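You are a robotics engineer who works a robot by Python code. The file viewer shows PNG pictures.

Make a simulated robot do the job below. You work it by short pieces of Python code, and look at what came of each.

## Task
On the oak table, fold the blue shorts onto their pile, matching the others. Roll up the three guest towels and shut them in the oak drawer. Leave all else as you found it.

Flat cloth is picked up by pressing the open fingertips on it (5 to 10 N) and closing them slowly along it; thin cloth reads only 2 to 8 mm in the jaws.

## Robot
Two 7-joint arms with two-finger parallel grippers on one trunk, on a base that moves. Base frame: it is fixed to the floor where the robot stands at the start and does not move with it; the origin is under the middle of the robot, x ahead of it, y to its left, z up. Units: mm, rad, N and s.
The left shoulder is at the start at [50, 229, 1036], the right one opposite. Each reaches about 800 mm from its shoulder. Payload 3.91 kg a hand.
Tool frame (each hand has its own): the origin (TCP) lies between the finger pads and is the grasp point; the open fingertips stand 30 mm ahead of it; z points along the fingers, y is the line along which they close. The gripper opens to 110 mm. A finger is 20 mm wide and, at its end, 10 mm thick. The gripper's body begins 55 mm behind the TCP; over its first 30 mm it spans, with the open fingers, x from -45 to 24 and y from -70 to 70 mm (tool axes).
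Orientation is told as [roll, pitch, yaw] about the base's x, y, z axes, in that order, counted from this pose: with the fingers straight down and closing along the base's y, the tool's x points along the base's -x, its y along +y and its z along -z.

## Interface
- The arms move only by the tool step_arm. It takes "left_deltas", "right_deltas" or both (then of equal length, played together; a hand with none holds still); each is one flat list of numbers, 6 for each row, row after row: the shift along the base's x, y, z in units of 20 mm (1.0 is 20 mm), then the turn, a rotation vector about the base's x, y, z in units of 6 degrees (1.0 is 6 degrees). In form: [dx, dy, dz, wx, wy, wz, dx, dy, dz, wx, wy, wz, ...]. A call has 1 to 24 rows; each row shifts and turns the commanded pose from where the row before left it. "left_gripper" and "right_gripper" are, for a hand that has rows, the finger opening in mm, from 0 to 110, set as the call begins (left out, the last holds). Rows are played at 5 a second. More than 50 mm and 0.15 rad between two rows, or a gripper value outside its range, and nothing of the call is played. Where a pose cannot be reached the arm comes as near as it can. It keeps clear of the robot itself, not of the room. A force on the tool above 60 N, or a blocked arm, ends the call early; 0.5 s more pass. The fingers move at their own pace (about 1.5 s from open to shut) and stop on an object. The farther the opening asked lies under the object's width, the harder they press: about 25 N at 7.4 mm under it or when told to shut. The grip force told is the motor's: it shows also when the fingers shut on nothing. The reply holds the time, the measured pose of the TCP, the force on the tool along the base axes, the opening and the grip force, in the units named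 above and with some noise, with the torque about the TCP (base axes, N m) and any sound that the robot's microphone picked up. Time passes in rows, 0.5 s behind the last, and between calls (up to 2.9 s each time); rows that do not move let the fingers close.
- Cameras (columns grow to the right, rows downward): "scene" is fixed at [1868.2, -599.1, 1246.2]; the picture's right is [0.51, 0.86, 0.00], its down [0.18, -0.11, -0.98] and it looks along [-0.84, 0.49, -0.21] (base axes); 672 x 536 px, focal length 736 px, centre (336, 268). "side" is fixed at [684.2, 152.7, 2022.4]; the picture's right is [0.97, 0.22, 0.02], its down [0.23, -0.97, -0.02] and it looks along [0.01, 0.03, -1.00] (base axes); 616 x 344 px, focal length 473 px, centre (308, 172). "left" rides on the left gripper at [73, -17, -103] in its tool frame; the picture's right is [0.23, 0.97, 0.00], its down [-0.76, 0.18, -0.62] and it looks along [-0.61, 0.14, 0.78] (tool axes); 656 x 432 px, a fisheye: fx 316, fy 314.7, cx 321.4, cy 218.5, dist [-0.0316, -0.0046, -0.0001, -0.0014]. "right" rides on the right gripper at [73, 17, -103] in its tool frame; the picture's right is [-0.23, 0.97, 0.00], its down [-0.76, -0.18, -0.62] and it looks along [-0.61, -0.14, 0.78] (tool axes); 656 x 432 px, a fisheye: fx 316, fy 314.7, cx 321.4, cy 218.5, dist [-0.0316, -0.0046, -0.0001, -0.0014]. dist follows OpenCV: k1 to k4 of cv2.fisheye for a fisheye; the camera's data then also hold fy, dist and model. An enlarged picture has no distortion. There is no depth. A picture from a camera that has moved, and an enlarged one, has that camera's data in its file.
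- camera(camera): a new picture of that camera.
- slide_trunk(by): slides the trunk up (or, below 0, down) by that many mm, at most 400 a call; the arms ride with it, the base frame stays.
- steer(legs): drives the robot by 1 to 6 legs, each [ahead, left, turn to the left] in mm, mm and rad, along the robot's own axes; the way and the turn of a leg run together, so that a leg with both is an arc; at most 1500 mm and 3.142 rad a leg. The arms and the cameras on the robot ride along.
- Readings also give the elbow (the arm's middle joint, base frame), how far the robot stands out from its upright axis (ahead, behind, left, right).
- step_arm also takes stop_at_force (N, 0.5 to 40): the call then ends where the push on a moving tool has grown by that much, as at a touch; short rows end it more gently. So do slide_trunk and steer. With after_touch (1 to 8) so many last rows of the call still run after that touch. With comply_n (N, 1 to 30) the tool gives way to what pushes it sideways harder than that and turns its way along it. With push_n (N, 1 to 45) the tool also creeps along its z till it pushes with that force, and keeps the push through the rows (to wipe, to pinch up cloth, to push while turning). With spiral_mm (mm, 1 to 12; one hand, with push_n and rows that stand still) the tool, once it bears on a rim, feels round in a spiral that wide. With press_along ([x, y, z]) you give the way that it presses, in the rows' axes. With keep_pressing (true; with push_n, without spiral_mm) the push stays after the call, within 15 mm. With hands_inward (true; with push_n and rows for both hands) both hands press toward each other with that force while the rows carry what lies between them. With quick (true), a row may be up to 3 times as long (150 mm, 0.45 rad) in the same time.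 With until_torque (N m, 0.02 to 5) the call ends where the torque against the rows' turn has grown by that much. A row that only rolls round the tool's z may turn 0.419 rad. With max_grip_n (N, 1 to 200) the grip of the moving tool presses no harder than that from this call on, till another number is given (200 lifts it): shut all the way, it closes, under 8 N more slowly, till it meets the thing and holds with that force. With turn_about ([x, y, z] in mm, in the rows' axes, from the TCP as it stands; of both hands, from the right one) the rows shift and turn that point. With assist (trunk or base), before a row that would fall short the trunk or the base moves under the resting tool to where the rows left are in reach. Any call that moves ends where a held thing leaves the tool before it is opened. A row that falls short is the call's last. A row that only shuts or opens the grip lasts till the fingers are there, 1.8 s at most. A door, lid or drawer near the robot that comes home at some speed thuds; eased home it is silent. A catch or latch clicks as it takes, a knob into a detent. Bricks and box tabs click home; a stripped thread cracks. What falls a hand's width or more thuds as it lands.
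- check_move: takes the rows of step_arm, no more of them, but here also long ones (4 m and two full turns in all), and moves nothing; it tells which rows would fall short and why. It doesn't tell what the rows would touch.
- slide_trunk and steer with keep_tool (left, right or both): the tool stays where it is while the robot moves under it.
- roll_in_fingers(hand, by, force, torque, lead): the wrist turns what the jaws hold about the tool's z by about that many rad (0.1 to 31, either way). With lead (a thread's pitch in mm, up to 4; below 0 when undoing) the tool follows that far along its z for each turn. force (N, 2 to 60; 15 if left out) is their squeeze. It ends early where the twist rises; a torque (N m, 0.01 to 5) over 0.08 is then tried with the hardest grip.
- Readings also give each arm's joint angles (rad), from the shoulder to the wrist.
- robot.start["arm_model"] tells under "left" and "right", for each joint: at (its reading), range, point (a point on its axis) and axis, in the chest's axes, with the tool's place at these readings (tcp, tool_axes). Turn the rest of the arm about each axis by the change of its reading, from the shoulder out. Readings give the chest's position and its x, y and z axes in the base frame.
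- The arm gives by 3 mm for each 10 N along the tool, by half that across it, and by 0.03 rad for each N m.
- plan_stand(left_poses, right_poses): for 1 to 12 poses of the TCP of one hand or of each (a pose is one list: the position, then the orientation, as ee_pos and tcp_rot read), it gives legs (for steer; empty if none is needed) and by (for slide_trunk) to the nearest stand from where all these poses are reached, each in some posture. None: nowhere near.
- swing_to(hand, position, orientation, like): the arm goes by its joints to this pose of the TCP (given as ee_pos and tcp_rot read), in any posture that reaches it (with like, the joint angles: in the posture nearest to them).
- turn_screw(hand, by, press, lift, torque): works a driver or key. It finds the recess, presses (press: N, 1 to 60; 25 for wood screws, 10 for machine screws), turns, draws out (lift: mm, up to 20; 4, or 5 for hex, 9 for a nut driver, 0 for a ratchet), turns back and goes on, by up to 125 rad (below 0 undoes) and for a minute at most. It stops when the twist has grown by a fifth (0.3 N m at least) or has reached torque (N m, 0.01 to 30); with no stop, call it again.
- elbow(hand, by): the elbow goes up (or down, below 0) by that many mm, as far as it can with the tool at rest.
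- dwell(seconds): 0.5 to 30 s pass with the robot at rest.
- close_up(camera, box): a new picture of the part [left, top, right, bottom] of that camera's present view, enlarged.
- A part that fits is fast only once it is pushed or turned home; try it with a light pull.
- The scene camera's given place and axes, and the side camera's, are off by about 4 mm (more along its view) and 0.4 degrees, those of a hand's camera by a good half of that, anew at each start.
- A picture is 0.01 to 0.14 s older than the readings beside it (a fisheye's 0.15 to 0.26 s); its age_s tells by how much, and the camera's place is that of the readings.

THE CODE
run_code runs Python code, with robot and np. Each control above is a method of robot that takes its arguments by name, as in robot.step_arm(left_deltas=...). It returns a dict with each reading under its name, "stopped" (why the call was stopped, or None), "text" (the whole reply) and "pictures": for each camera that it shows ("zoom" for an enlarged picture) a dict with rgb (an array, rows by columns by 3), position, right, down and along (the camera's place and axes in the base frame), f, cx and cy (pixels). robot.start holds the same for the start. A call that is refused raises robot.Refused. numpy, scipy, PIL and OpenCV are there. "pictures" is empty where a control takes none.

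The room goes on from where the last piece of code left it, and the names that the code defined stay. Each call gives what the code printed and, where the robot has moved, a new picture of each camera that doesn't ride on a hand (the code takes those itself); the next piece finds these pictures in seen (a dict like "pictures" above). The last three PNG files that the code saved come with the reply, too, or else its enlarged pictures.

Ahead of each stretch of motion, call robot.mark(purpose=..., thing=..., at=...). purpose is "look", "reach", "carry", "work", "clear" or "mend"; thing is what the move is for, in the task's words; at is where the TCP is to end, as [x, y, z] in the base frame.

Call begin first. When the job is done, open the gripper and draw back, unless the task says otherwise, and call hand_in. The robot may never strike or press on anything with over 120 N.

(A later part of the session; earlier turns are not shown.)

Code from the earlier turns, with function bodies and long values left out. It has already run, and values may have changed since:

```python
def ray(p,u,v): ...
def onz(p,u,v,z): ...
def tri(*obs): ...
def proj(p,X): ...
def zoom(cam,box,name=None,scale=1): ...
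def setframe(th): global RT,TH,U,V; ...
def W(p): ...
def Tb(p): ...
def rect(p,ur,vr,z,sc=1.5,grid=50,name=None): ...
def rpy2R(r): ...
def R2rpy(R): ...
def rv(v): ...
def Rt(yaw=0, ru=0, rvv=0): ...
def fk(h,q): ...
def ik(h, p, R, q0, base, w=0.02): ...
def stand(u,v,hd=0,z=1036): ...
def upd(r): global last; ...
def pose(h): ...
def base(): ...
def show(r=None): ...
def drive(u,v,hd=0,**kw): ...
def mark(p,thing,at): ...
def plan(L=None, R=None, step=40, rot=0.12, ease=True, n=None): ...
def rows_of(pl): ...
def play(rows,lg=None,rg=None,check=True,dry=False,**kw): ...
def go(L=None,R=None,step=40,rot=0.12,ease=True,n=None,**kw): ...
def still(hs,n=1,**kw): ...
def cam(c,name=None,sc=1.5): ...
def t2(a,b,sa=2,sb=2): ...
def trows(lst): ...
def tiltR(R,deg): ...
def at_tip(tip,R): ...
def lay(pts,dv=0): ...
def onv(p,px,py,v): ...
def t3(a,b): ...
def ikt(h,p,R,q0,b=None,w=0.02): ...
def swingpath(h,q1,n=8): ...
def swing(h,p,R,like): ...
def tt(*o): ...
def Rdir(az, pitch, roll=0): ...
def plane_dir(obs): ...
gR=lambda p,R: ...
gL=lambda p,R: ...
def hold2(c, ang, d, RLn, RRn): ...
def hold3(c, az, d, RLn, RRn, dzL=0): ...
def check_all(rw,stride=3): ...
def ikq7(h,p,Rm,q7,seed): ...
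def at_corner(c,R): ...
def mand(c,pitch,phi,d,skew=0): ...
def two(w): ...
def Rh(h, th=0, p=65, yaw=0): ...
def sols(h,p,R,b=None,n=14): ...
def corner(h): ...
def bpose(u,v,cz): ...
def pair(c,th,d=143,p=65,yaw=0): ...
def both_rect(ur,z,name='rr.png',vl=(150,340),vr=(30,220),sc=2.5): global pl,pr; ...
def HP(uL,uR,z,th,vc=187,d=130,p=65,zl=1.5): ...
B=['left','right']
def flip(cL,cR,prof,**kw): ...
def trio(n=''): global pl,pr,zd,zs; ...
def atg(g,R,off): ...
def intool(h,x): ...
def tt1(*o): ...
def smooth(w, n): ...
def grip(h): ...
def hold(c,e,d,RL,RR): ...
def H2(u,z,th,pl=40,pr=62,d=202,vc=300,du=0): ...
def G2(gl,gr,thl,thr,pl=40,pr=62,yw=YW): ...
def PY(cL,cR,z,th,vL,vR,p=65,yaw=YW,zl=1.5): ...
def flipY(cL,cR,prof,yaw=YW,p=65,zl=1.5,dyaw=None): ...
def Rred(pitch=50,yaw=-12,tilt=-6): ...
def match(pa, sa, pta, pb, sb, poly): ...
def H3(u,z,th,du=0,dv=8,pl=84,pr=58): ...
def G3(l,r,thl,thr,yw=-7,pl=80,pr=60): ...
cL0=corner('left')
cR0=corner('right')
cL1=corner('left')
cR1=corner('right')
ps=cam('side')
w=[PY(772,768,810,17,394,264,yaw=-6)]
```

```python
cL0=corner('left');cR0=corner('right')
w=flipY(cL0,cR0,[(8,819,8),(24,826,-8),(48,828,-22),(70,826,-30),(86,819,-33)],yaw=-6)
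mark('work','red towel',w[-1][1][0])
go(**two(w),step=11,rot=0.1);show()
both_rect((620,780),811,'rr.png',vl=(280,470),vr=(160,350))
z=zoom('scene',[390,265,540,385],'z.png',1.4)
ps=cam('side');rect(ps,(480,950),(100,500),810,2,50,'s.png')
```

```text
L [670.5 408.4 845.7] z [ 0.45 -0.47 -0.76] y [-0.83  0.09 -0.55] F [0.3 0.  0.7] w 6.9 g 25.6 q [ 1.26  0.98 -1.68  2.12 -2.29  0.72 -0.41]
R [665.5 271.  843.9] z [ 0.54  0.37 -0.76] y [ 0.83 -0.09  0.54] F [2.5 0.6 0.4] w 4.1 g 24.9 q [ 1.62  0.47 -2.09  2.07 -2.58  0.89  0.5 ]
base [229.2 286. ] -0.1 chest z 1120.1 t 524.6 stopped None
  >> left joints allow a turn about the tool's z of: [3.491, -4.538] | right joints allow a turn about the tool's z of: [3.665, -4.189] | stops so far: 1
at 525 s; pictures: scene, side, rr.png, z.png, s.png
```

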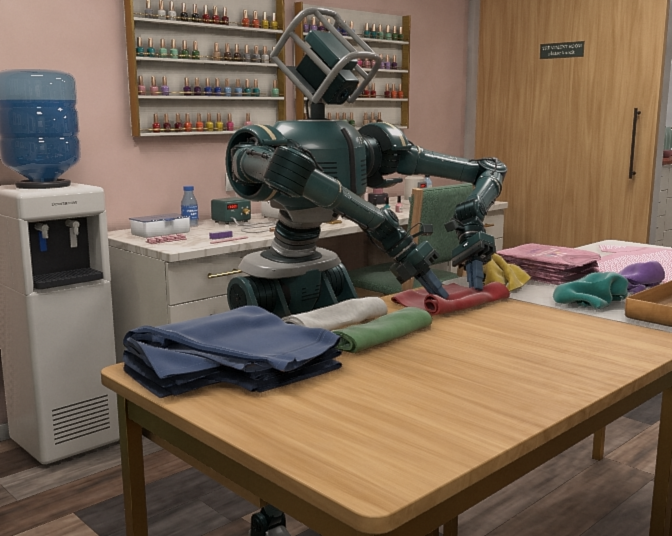

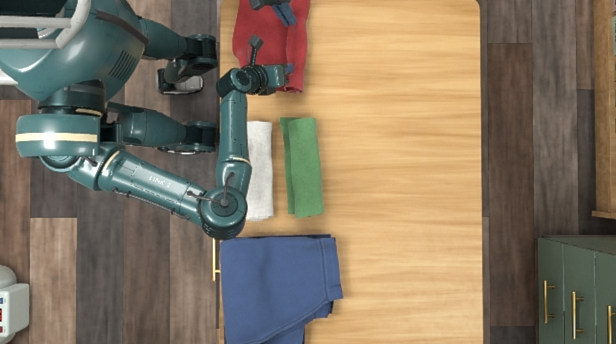

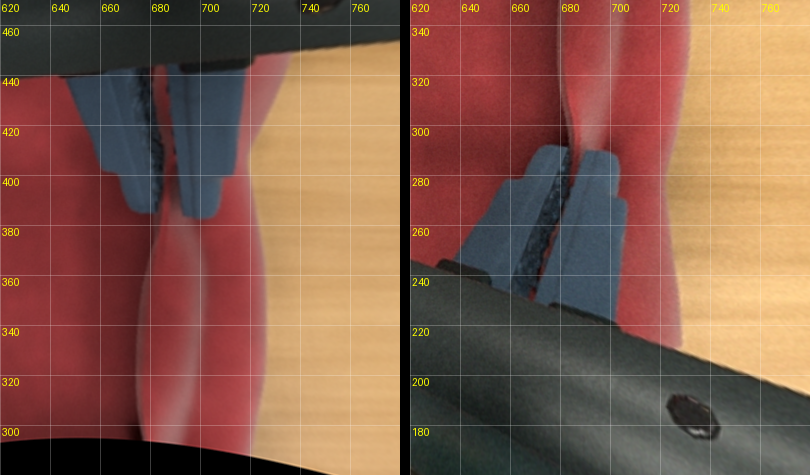

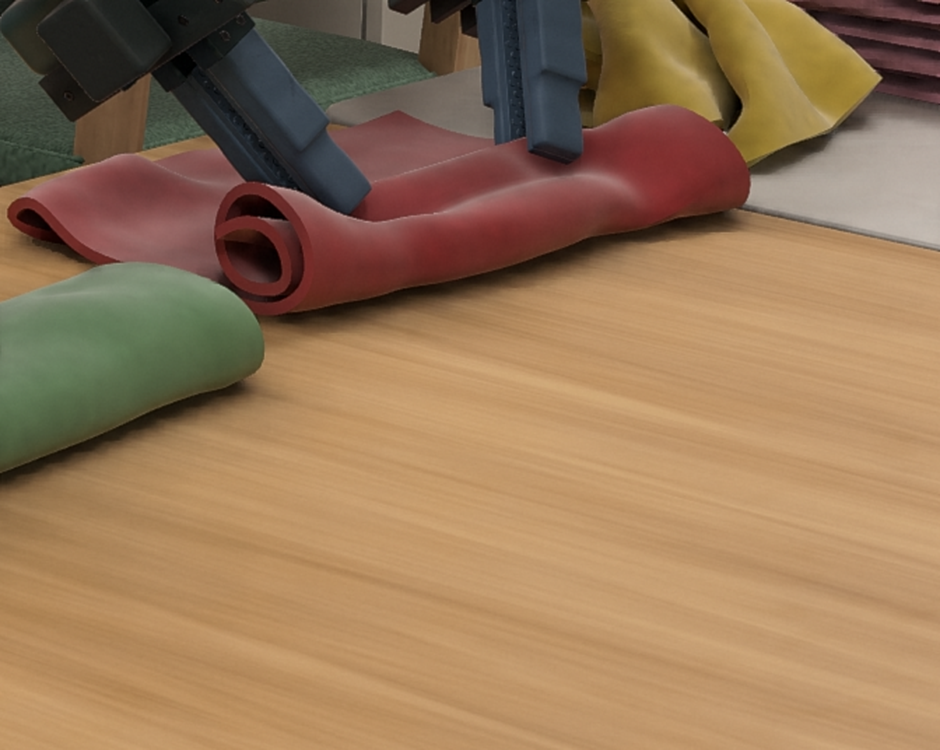

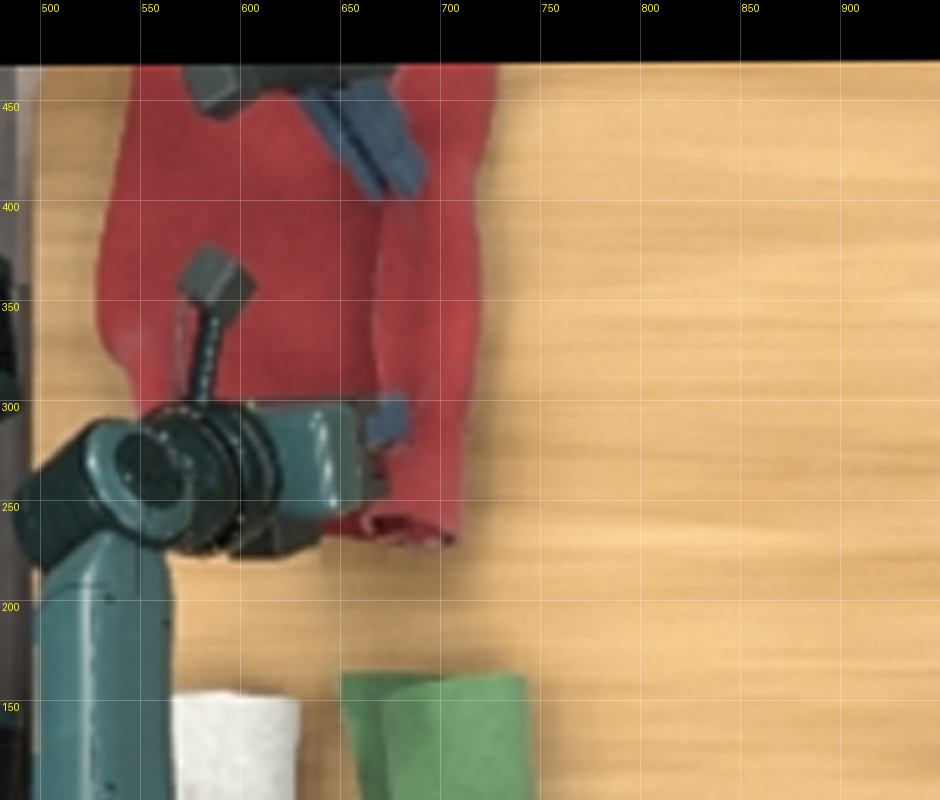

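```python
w=flipY(cL0,cR0,[(93,816,-33)],yaw=-6)
go(**two(w),step=10,rot=0.1)
cL1=corner('left');cR1=corner('right');print(cL1,cR1)
w=flipY(cL1,cR1,[(6,823,-32),(14,830,-28),(17,839,-20),(7,850,-6),(-18,850,10),(-34,844,17)],yaw=-5)
mark('reach','red towel',w[-1][1][0])
go(**two(w),step=14,rot=0.12,ease=False,lg=46,rg=46);show()
print(corner('left'),corner('right'))
both_rect((620,780),813,'rr.png',vl=(290,480),vr=(170,360))
z=zoom('scene',[385,265,535,385],'z.png',1.4)
ps=cam('side');rect(ps,(480,950),(100,500),812,2,50,'s.png')
```

```text
[679.11 404.47 817.37] [674.87 273.9  816.19]
L [722.7 403.6 875.8] z [-0.31 -0.4  -0.86] y [-0.95  0.09  0.3 ] F [0.4 0.1 0.2] w 46.0 g 0.0 q [ 1.41  0.57 -1.58  1.3  -1.14  1.42 -0.93]
R [718.  266.7 873.3] z [-0.22  0.44 -0.87] y [ 0.95 -0.09 -0.29] F [ 0.2 -0.  -0.4] w 45.5 g 0.0 q [ 1.58  0.38 -1.86  1.33 -0.96  1.1  -0.68]
base [229.2 286. ] -0.1 chest z 1120.9 t 527.6 stopped None
  >> left joints allow a turn about the tool's z of: [2.094, -4.363] | right joints allow a turn about the tool's z of: [4.014, -2.443] | stops so far: 1
[713.09 400.63 845.82] [709.28 271.13 843.24]
at 528 s; pictures: scene, side, rr.png, z.png, s.png
```

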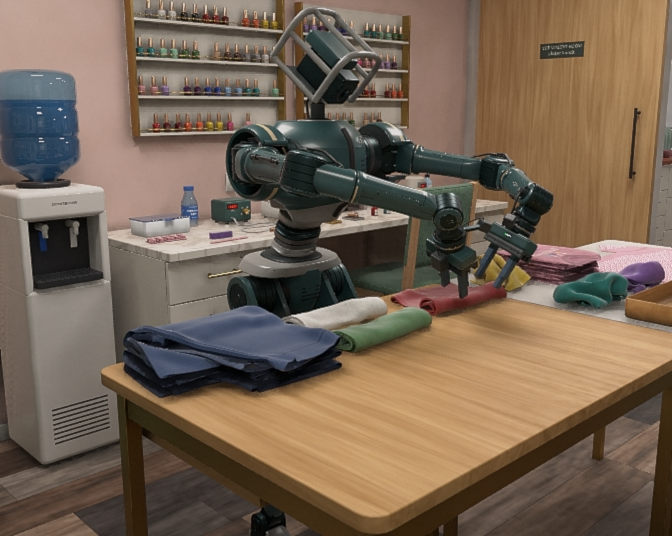

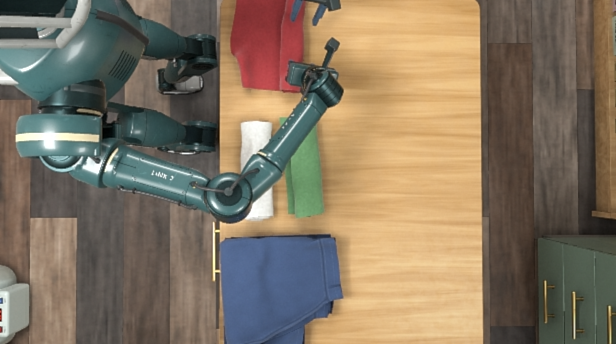

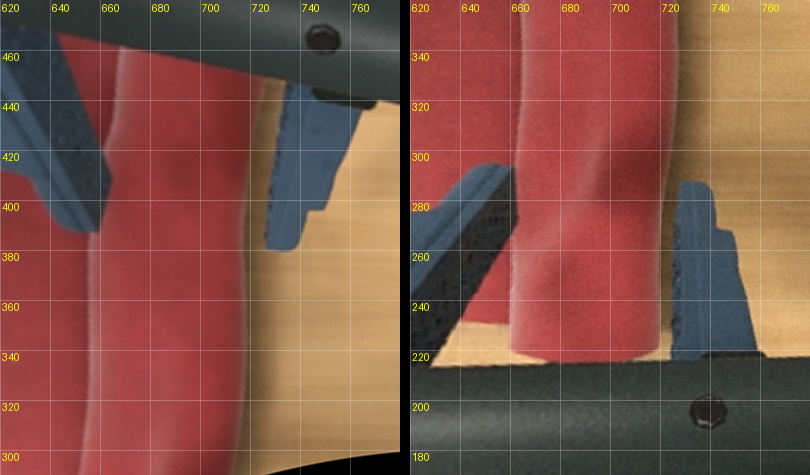

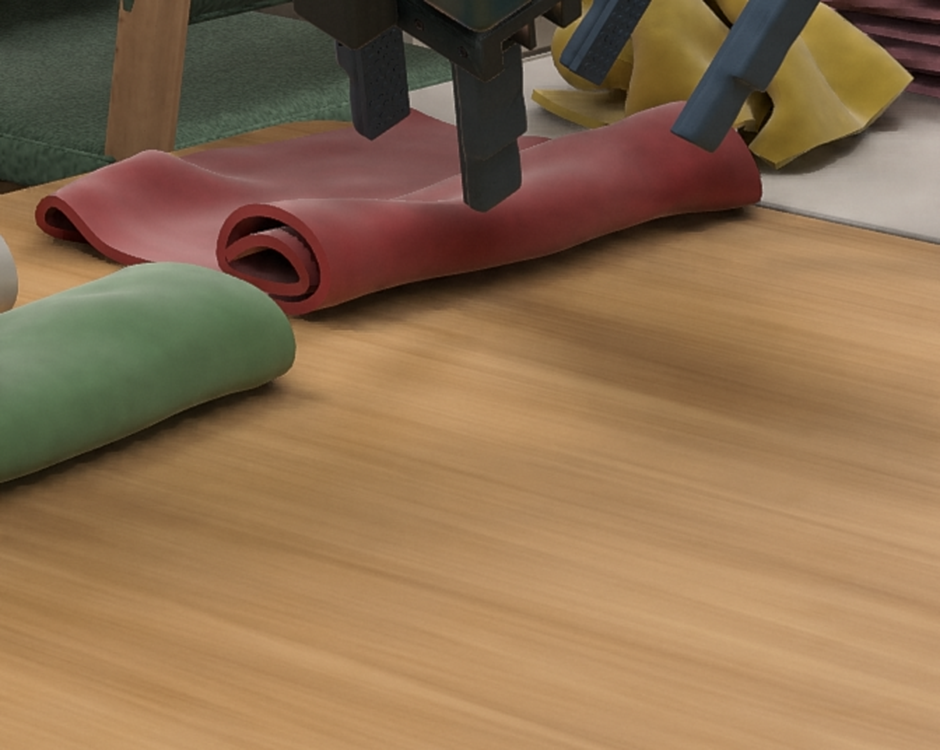

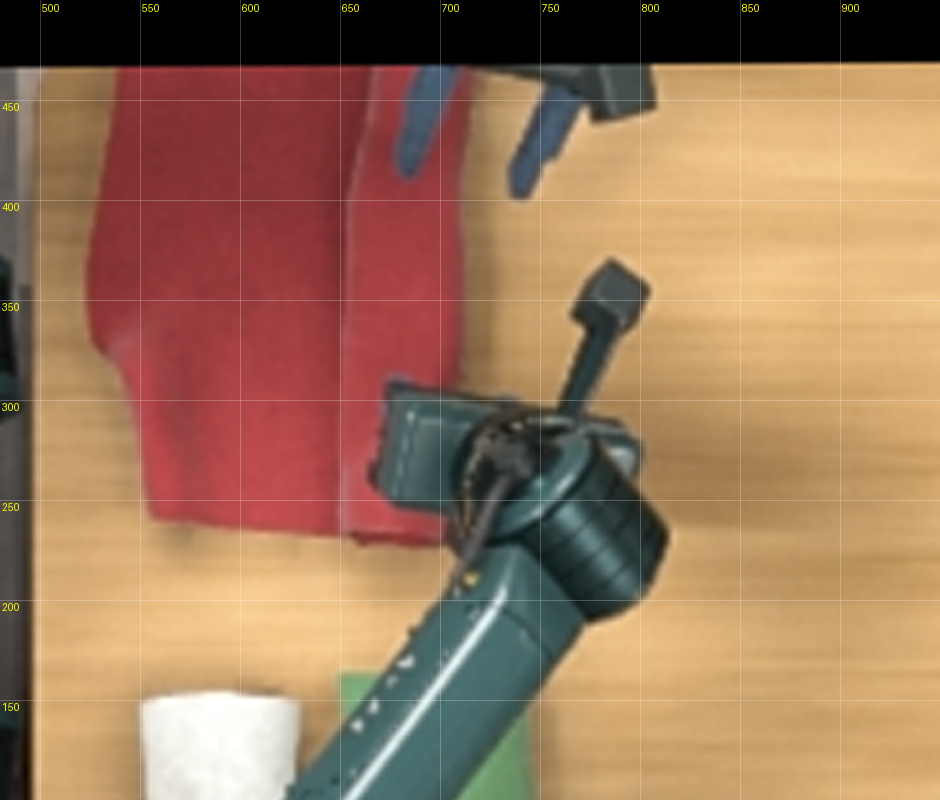

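```python
w=[PY(705,707,811,17,400,271,yaw=-3)]
mark('reach','red towel',w[0][1][0])
go(**two(w),step=10,stop_at_force=5)
still(B,2,push_n=3.5,press_along=[0,0,-1])
still(B,4,lg=0,rg=0,push_n=3.5,press_along=[0,0,-1]);show()
cL0=corner('left');cR0=corner('right');print(cL0.round(1),cR0.round(1))
z=zoom('scene',[385,265,535,385],'z1.png',1.2)
w=[PY(cL0[0]+22,cR0[0]+22,814,15,cL0[1]-6,cR0[1]-6,yaw=-3),PY(cL0[0]+88,cR0[0]+92,814,11,cL0[1]-20,cR0[1]-20,yaw=-1.5)]
mark('carry','red towel',w[-1][1][0])
go(**two(w),step=22);show()
z=zoom('scene',[400,265,550,385],'z2.png',1.4)
ps=cam('side');rect(ps,(480,950),(100,500),805,2,50,'s.png')
```

```text
L [714.3 403.9 841.5] z [-0.28 -0.4  -0.87] y [-0.96  0.05  0.28] F [-0.1  0.2  4. ] w 6.7 g 24.5 q [ 1.38  0.59 -1.63  1.34 -1.17  1.32 -0.91]
R [715.6 267.6 842.1] z [-0.24  0.44 -0.87] y [ 0.96 -0.05 -0.29] F [-1.   1.1  3.5] w 10.6 g 25.4 q [ 1.53  0.35 -1.89  1.28 -0.96  1.08 -0.76]
base [229.2 286. ] -0.1 chest z 1120.0 t 532.1 stopped None
  >> left joints allow a turn about the tool's z of: [2.094, -4.363] | right joints allow a turn about the tool's z of: [4.189, -2.269] | stops so far: 1
[705.2 400.9 811.4] [706.7 271.8 812. ]
L [799.3 383.6 845. ] z [-0.19 -0.42 -0.89] y [-0.98  0.03  0.2 ] F [-1.7 -0.7  2.1] w 6.2 g 25.0 q [ 1.39  0.34 -1.58  0.87 -1.17  1.37 -1.1 ]
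R [804.2 247.5 844. ] z [-0.16  0.42 -0.89] y [ 0.98 -0.03 -0.19] F [-0.8  0.9  3.2] w 10.1 g 25.5 q [ 1.48  0.18 -1.83  0.78 -0.95  1.24 -1.05]
base [229.2 286. ] -0.1 chest z 1120.0 t 533.6 stopped None
  >> left joints allow a turn about the tool's z of: [1.92, -4.189] | right joints allow a turn about the tool's z of: [4.189, -1.92] | stops so far: 1
at 534 s; pictures: scene, side, z1.png, z2.png, s.png
```

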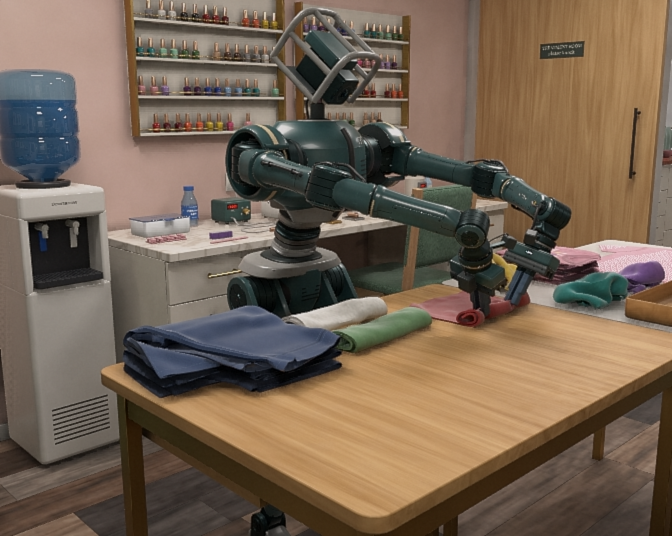

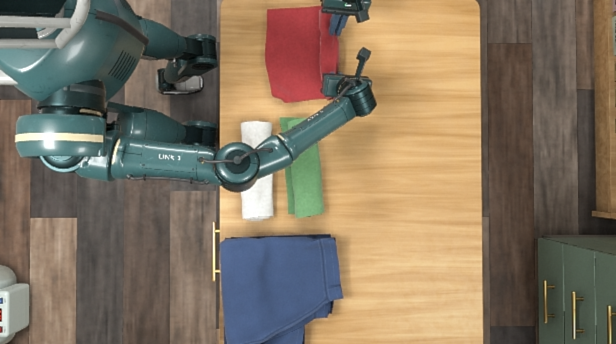

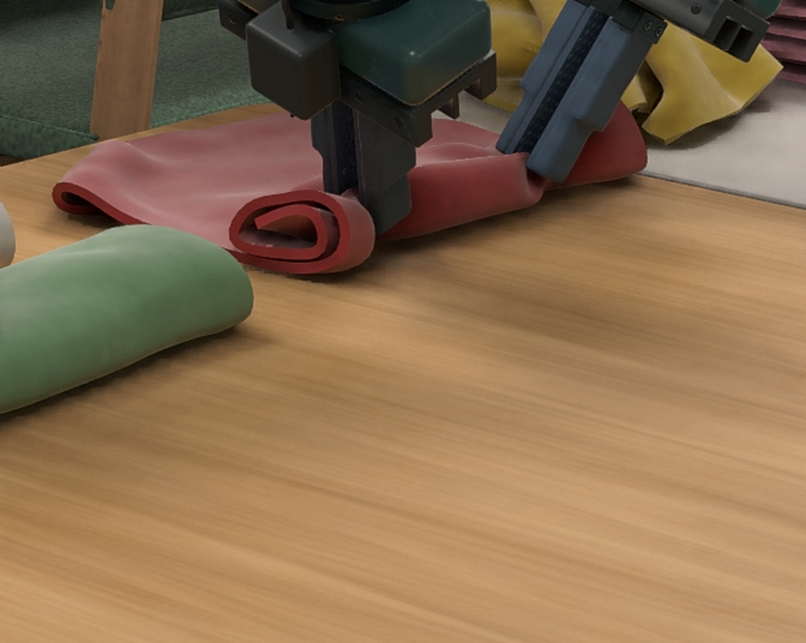

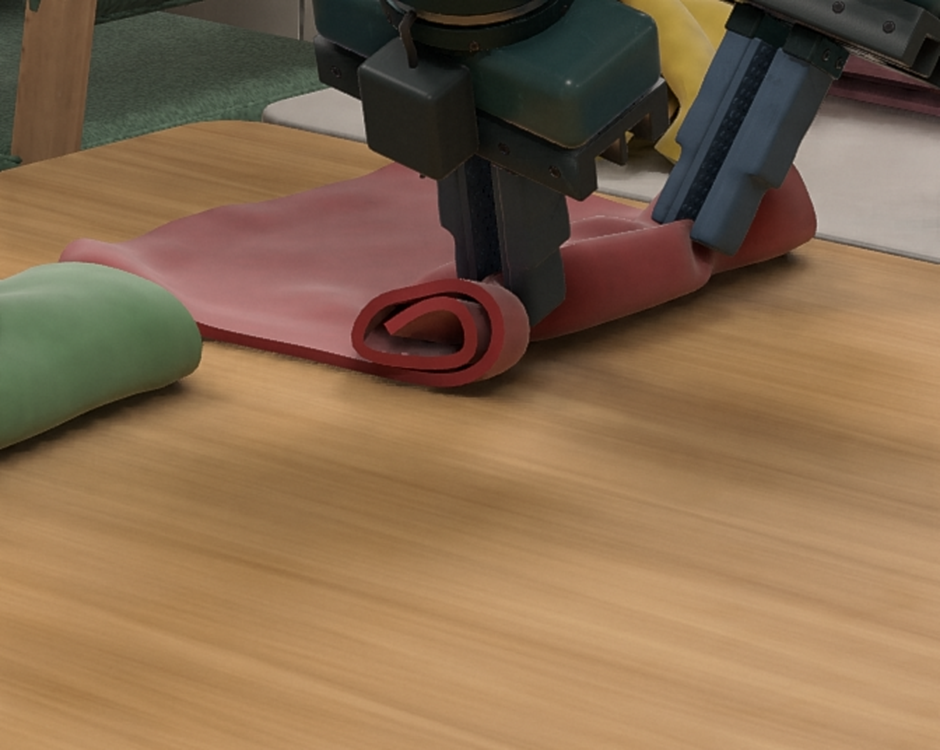

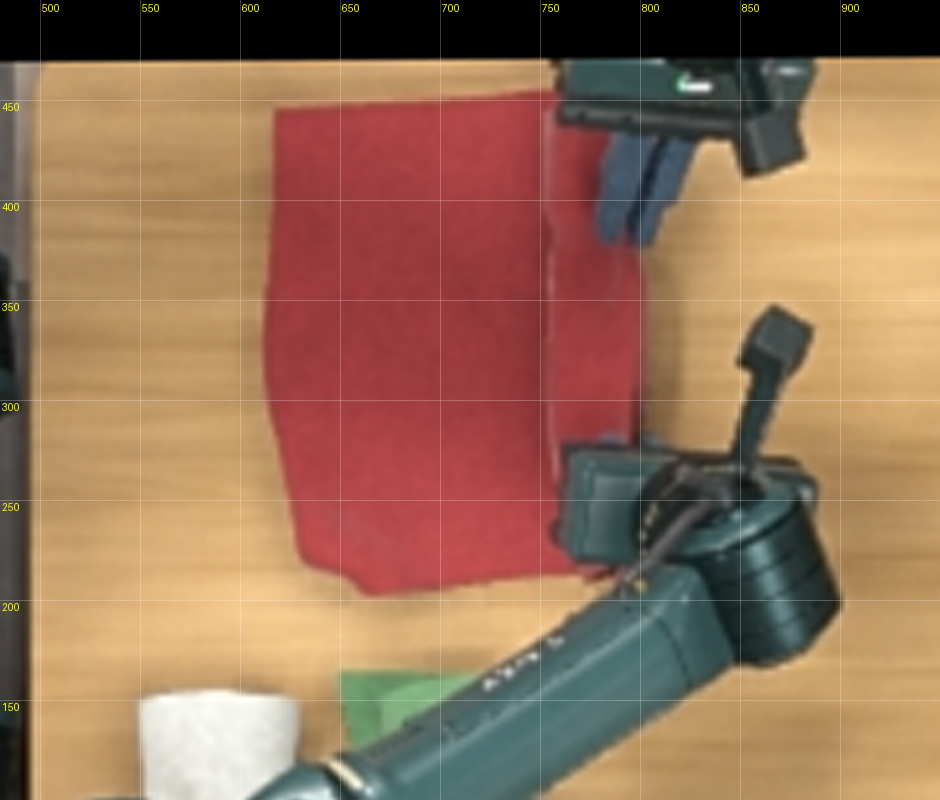

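```python
cL0=corner('left');cR0=corner('right')
w=flipY(cL0,cR0,[(8,823,5),(27,831,-7),(55,833,-19),(83,829,-27),(100,822,-29)],yaw=2)
mark('work','red towel',w[-1][1][0])
go(**two(w),step=12,rot=0.1);show()
both_rect((630,790),813,'rr.png',vl=(270,460),vr=(150,340))
z=zoom('scene',[385,265,535,385],'z.png',1.4)
ps=cam('side');rect(ps,(480,950),(100,500),805,2,50,'s.png')
```

```text
L [676.7 379.9 850.9] z [ 0.46 -0.41 -0.79] y [-0.87 -0.04 -0.49] F [ 0.1 -1.5 -0.1] w 5.1 g 24.6 q [ 1.38  0.84 -1.77  2.1  -2.34  0.83 -0.11]
R [683.2 243.3 848.2] z [ 0.43  0.44 -0.79] y [0.87 0.03 0.49] F [2.2 2.  0.6] w 7.4 g 24.8 q [ 1.64  0.6  -2.08  2.01 -2.34  0.66  0.11]
base [229.2 286. ] -0.1 chest z 1120.5 t 536.6 stopped None
  >> left joints allow a turn about the tool's z of: [3.665, -4.363] | right joints allow a turn about the tool's z of: [4.189, -3.84] | stops so far: 1
at 537 s; pictures: scene, side, rr.png, z.png, s.png
```

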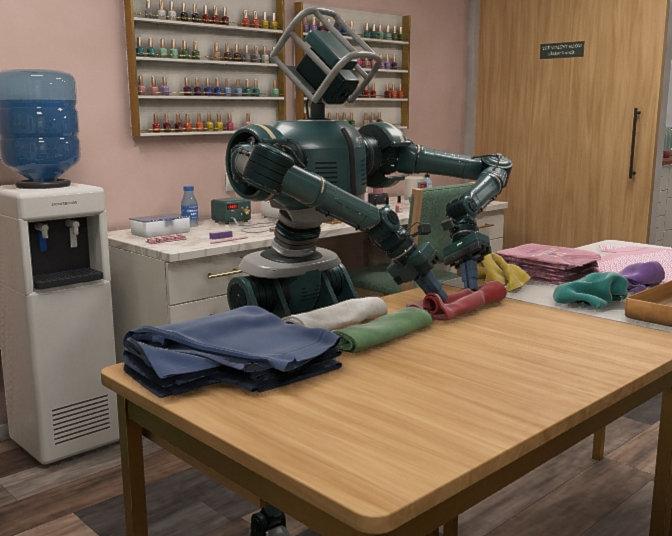

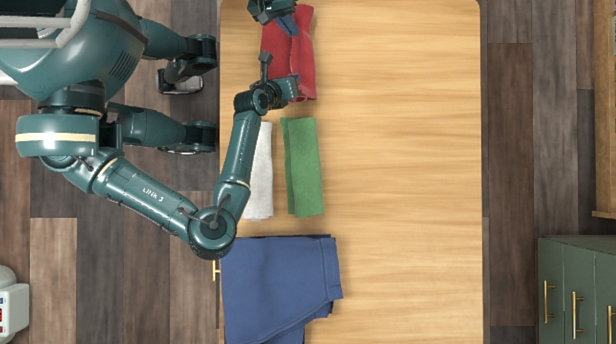

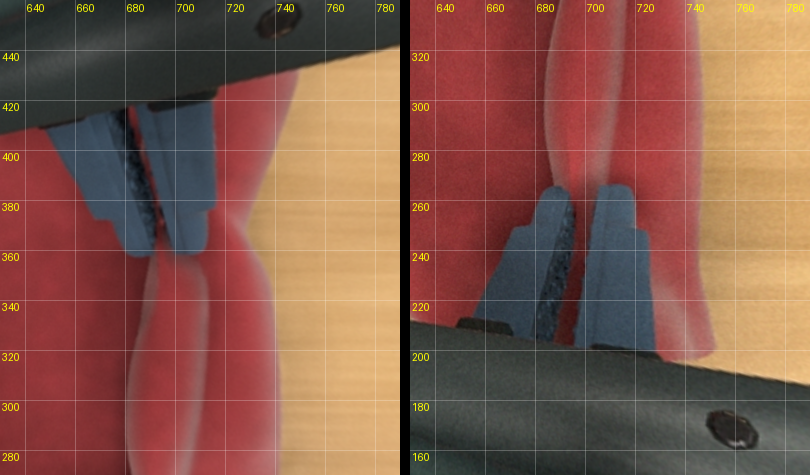

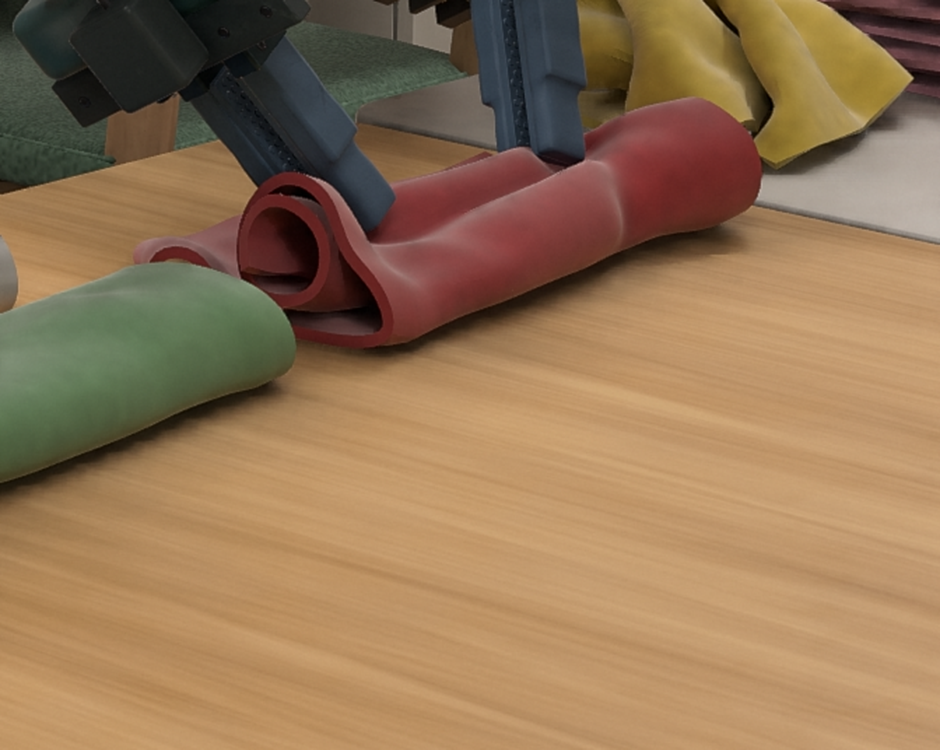

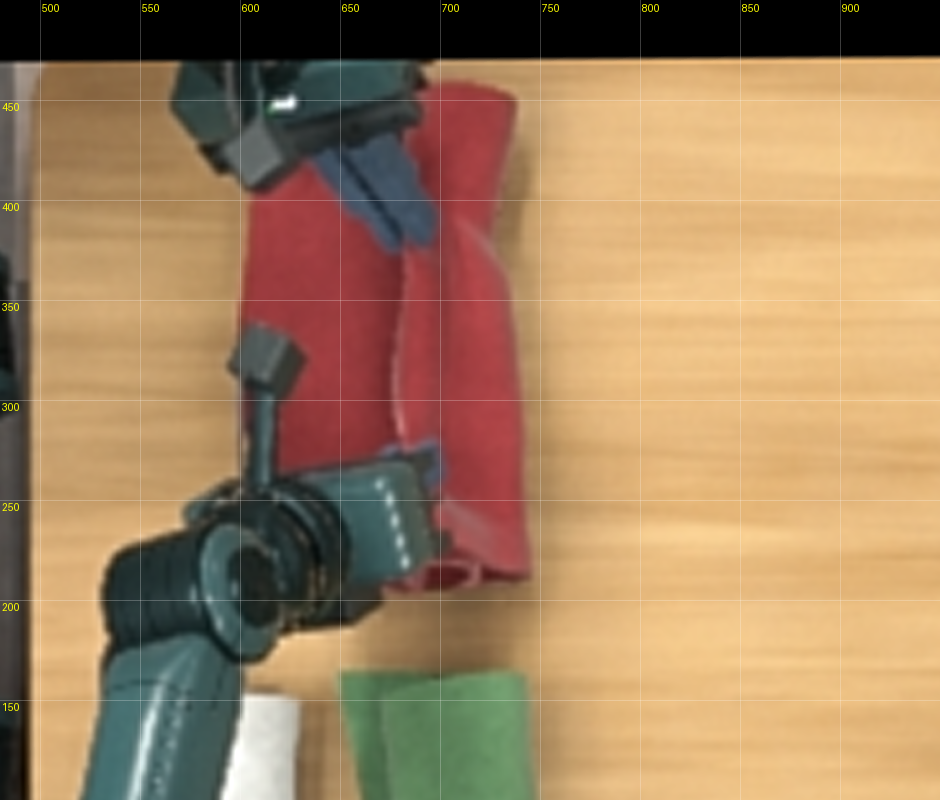

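```python
cL1=corner('left');cR1=corner('right');print(cL1,cR1)
w=flipY(cL1,cR1,[(5,828,-28),(11,836,-25),(13,846,-17),(2,856,-4),(-22,856,10),(-36,850,17)],yaw=3)
mark('reach','red towel',w[-1][1][0])
go(**two(w),step=14,rot=0.12,ease=False,lg=48,rg=48);show()
print(corner('left'),corner('right'))
both_rect((630,790),814,'rr.png',vl=(270,460),vr=(150,340))
z=zoom('scene',[385,265,535,385],'z.png',1.4)
ps=cam('side');rect(ps,(480,950),(100,500),812,2,50,'s.png')
```

```text
[692.16 376.88 823.47] [698.39 247.53 820.78]
L [737.1 382.6 881.3] z [-0.24 -0.44 -0.87] y [-0.96 -0.05  0.29] F [-0.1  0.2  0. ] w 48.1 g 0.1 q [ 1.46  0.53 -1.63  1.28 -1.11  1.32 -0.8 ]
R [743.8 246.  879.9] z [-0.29  0.41 -0.87] y [ 0.95  0.05 -0.29] F [-0.5 -0.2  0.2] w 47.4 g 0.1 q [ 1.59  0.31 -1.89  1.12 -0.87  1.26 -0.94]
base [229.1 285.9] -0.1 chest z 1120.7 t 539.0 stopped None
  >> left joints allow a turn about the tool's z of: [2.269, -4.189] | right joints allow a turn about the tool's z of: [4.189, -2.094] | stops so far: 1
[728.23 378.48 851.23] [734.43 249.09 849.86]
at 539 s; pictures: scene, side, rr.png, z.png, s.png
```

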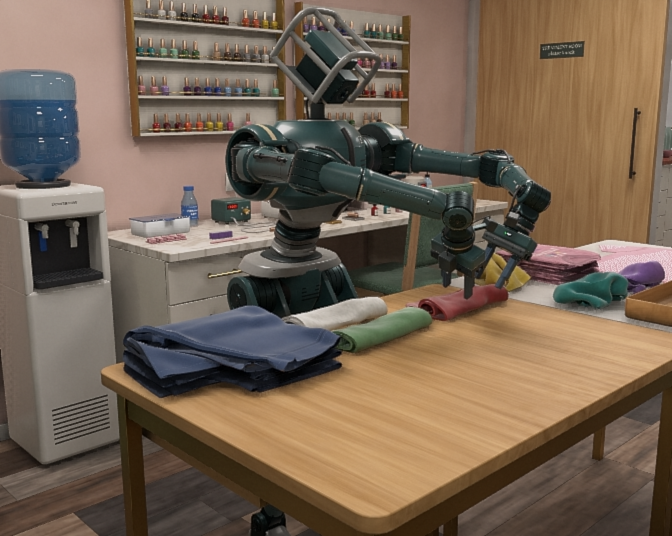

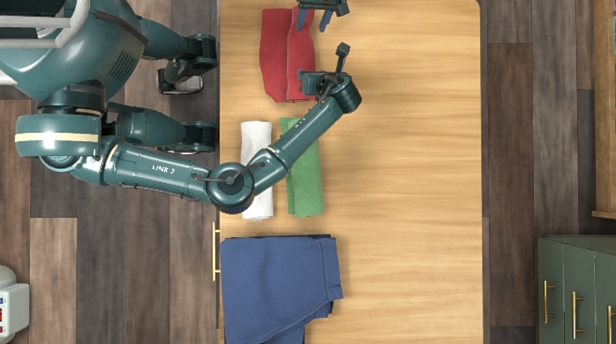

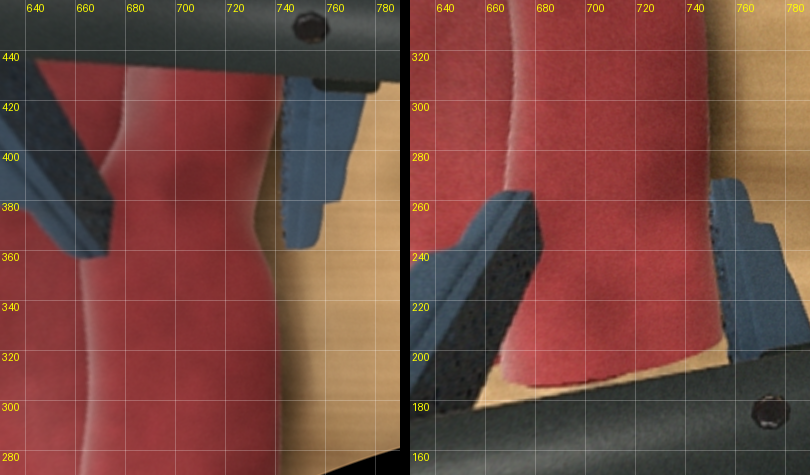

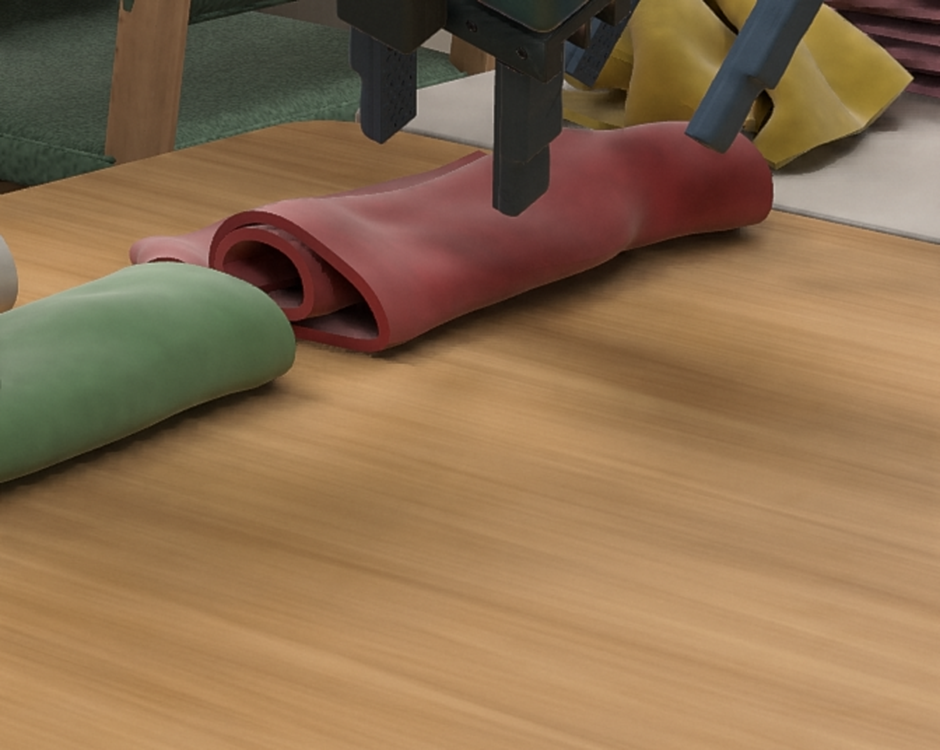

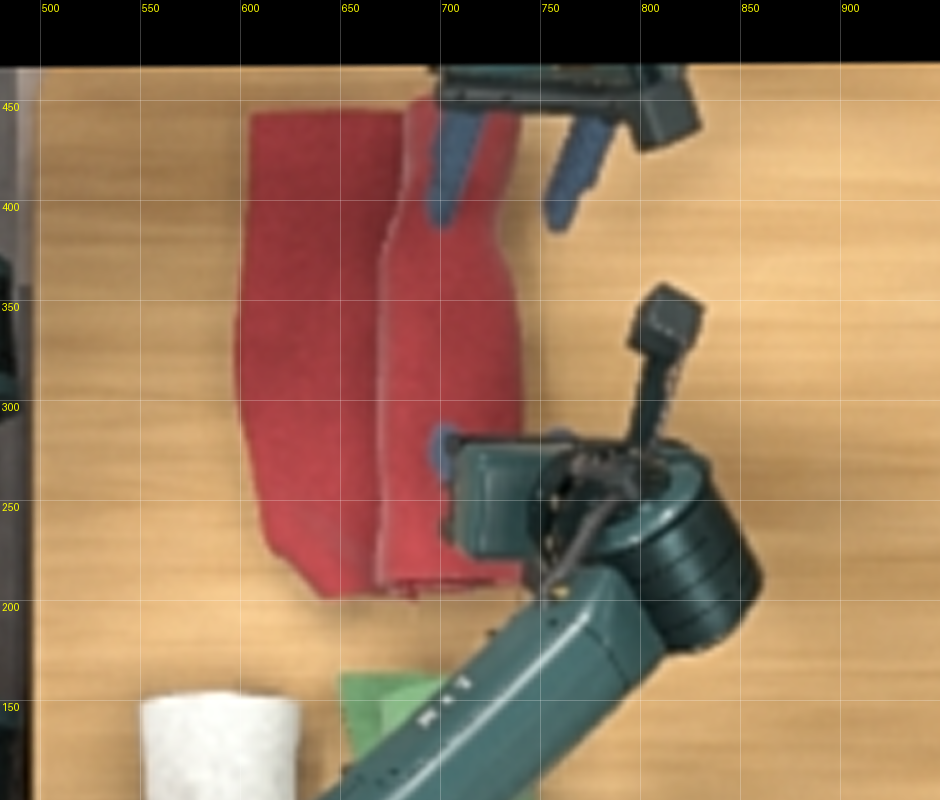

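```python
w=[PY(723,732,812,16,382,252,yaw=1)]
mark('reach','red towel',w[0][1][0])
go(**two(w),step=10,stop_at_force=5)
still(B,2,push_n=3.5,press_along=[0,0,-1])
still(B,4,lg=0,rg=0,push_n=3.5,press_along=[0,0,-1]);show()
cL0=corner('left');cR0=corner('right');print(cL0.round(1),cR0.round(1))
both_rect((630,790),814,'rr.png',vl=(270,460),vr=(150,340))
z=zoom('scene',[385,265,535,385],'z.png',1.4)
```

```text
L [732.  386.  846.1] z [-0.24 -0.43 -0.87] y [-0.96 -0.02  0.28] F [-1.5 -0.7  4.5] w 10.3 g 21.5 q [ 1.4   0.53 -1.64  1.27 -1.14  1.28 -0.86]
R [741.2 248.8 840.2] z [-0.26  0.42 -0.87] y [ 0.96  0.01 -0.28] F [0.6 0.6 3.5] w 5.3 g 25.1 q [ 1.52  0.31 -1.9   1.12 -0.91  1.17 -0.93]
base [229.2 286. ] -0.1 chest z 1120.6 t 543.7 stopped None
  >> left joints allow a turn about the tool's z of: [2.094, -4.189] | right joints allow a turn about the tool's z of: [4.189, -2.094] | stops so far: 1
[723.3 382.2 815.9] [732.3 252.3 810.1]
at 544 s; pictures: scene, side, rr.png, z.png
```

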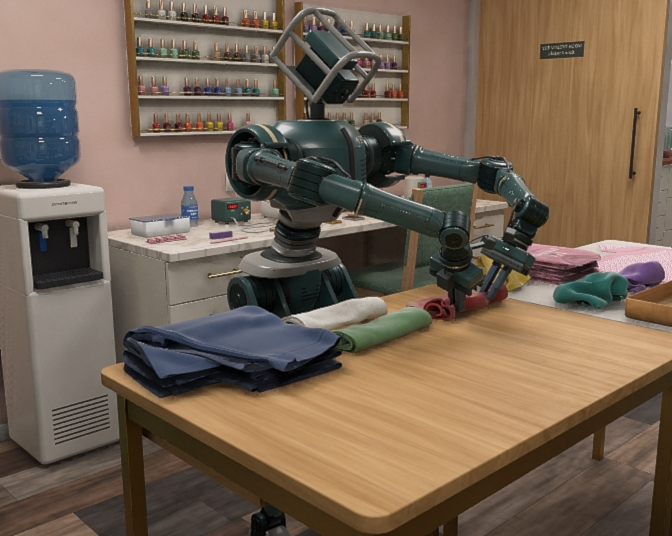

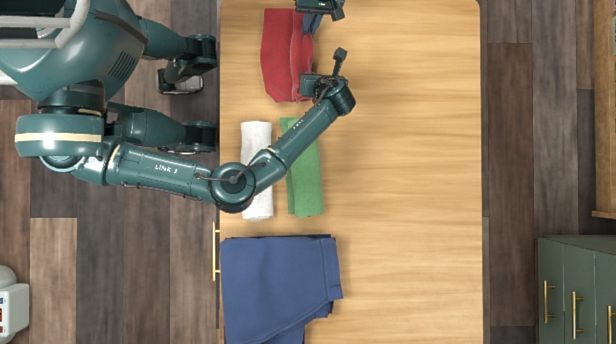

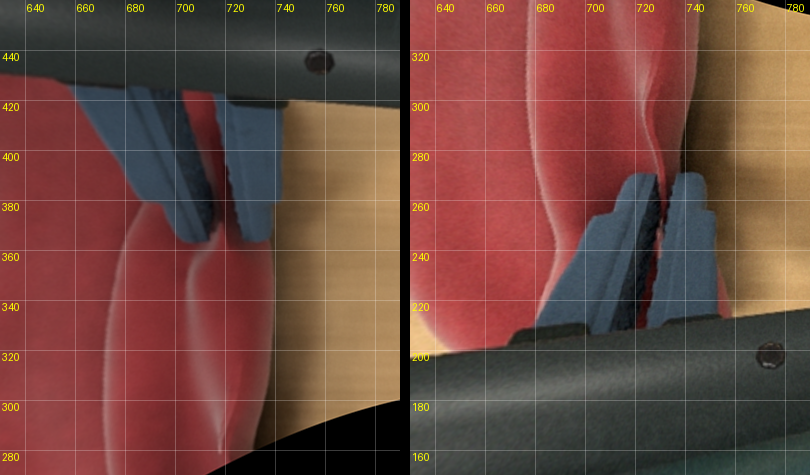

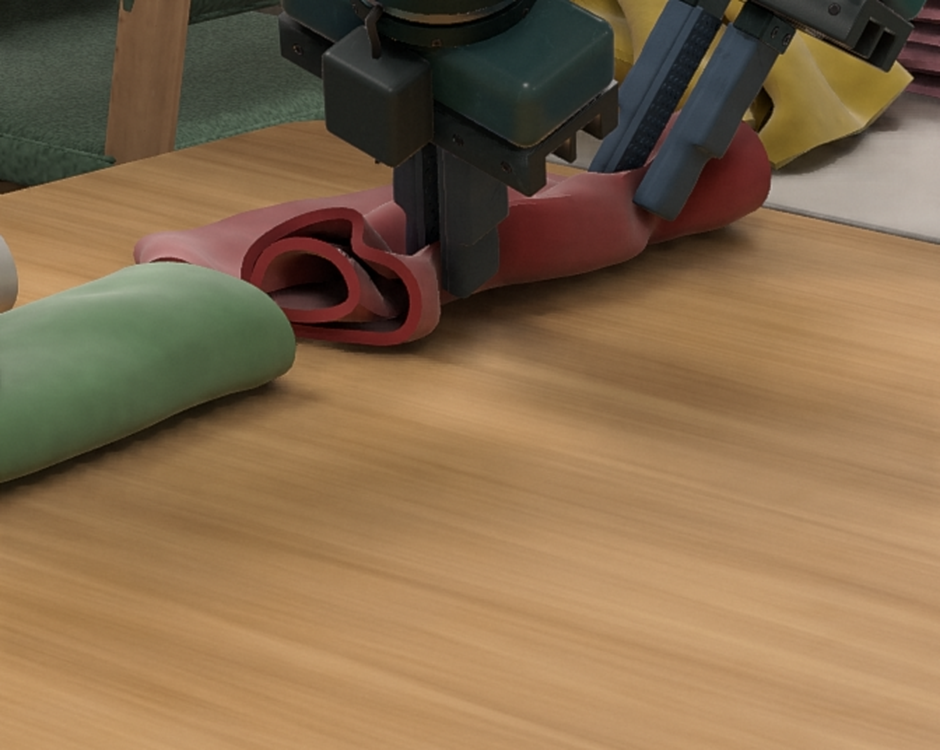

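```python
w=flipY(cL0,cR0,[(8,824,6),(27,832,-6),(58,834,-18),(92,830,-26),(116,822,-30)],yaw=1,zl=3.5)
mark('work','red towel',w[-1][1][0])
go(**two(w),step=12,rot=0.1);show()
both_rect((540,700),814,'rr.png',vl=(270,460),vr=(150,340))
z=zoom('scene',[365,260,515,380],'z.png',1.4)
ps=cam('side');rect(ps,(480,950),(100,500),805,2,50,'s.png')
```

```text
L [592.4 384.  851.5] z [ 0.46 -0.41 -0.79] y [-0.87 -0.02 -0.5 ] F [ 0.1 -0.6  0.8] w 8.5 g 17.8 q [ 1.3   0.94 -1.8   2.39 -2.57  0.96  0.07]
R [600.7 247.3 847.2] z [ 0.44  0.43 -0.79] y [0.87 0.02 0.5 ] F [ 2.5  0.9 -0.1] w 4.8 g 25.1 q [ 1.62  0.61 -2.12  2.29 -2.62  0.88  0.41]
base [229.2 286. ] -0.1 chest z 1119.9 t 546.7 stopped None
  >> left joints allow a turn about the tool's z of: [3.665, -4.363] | right joints allow a turn about the tool's z of: [4.014, -4.014] | stops so far: 1
at 547 s; pictures: scene, side, rr.png, z.png, s.png
```

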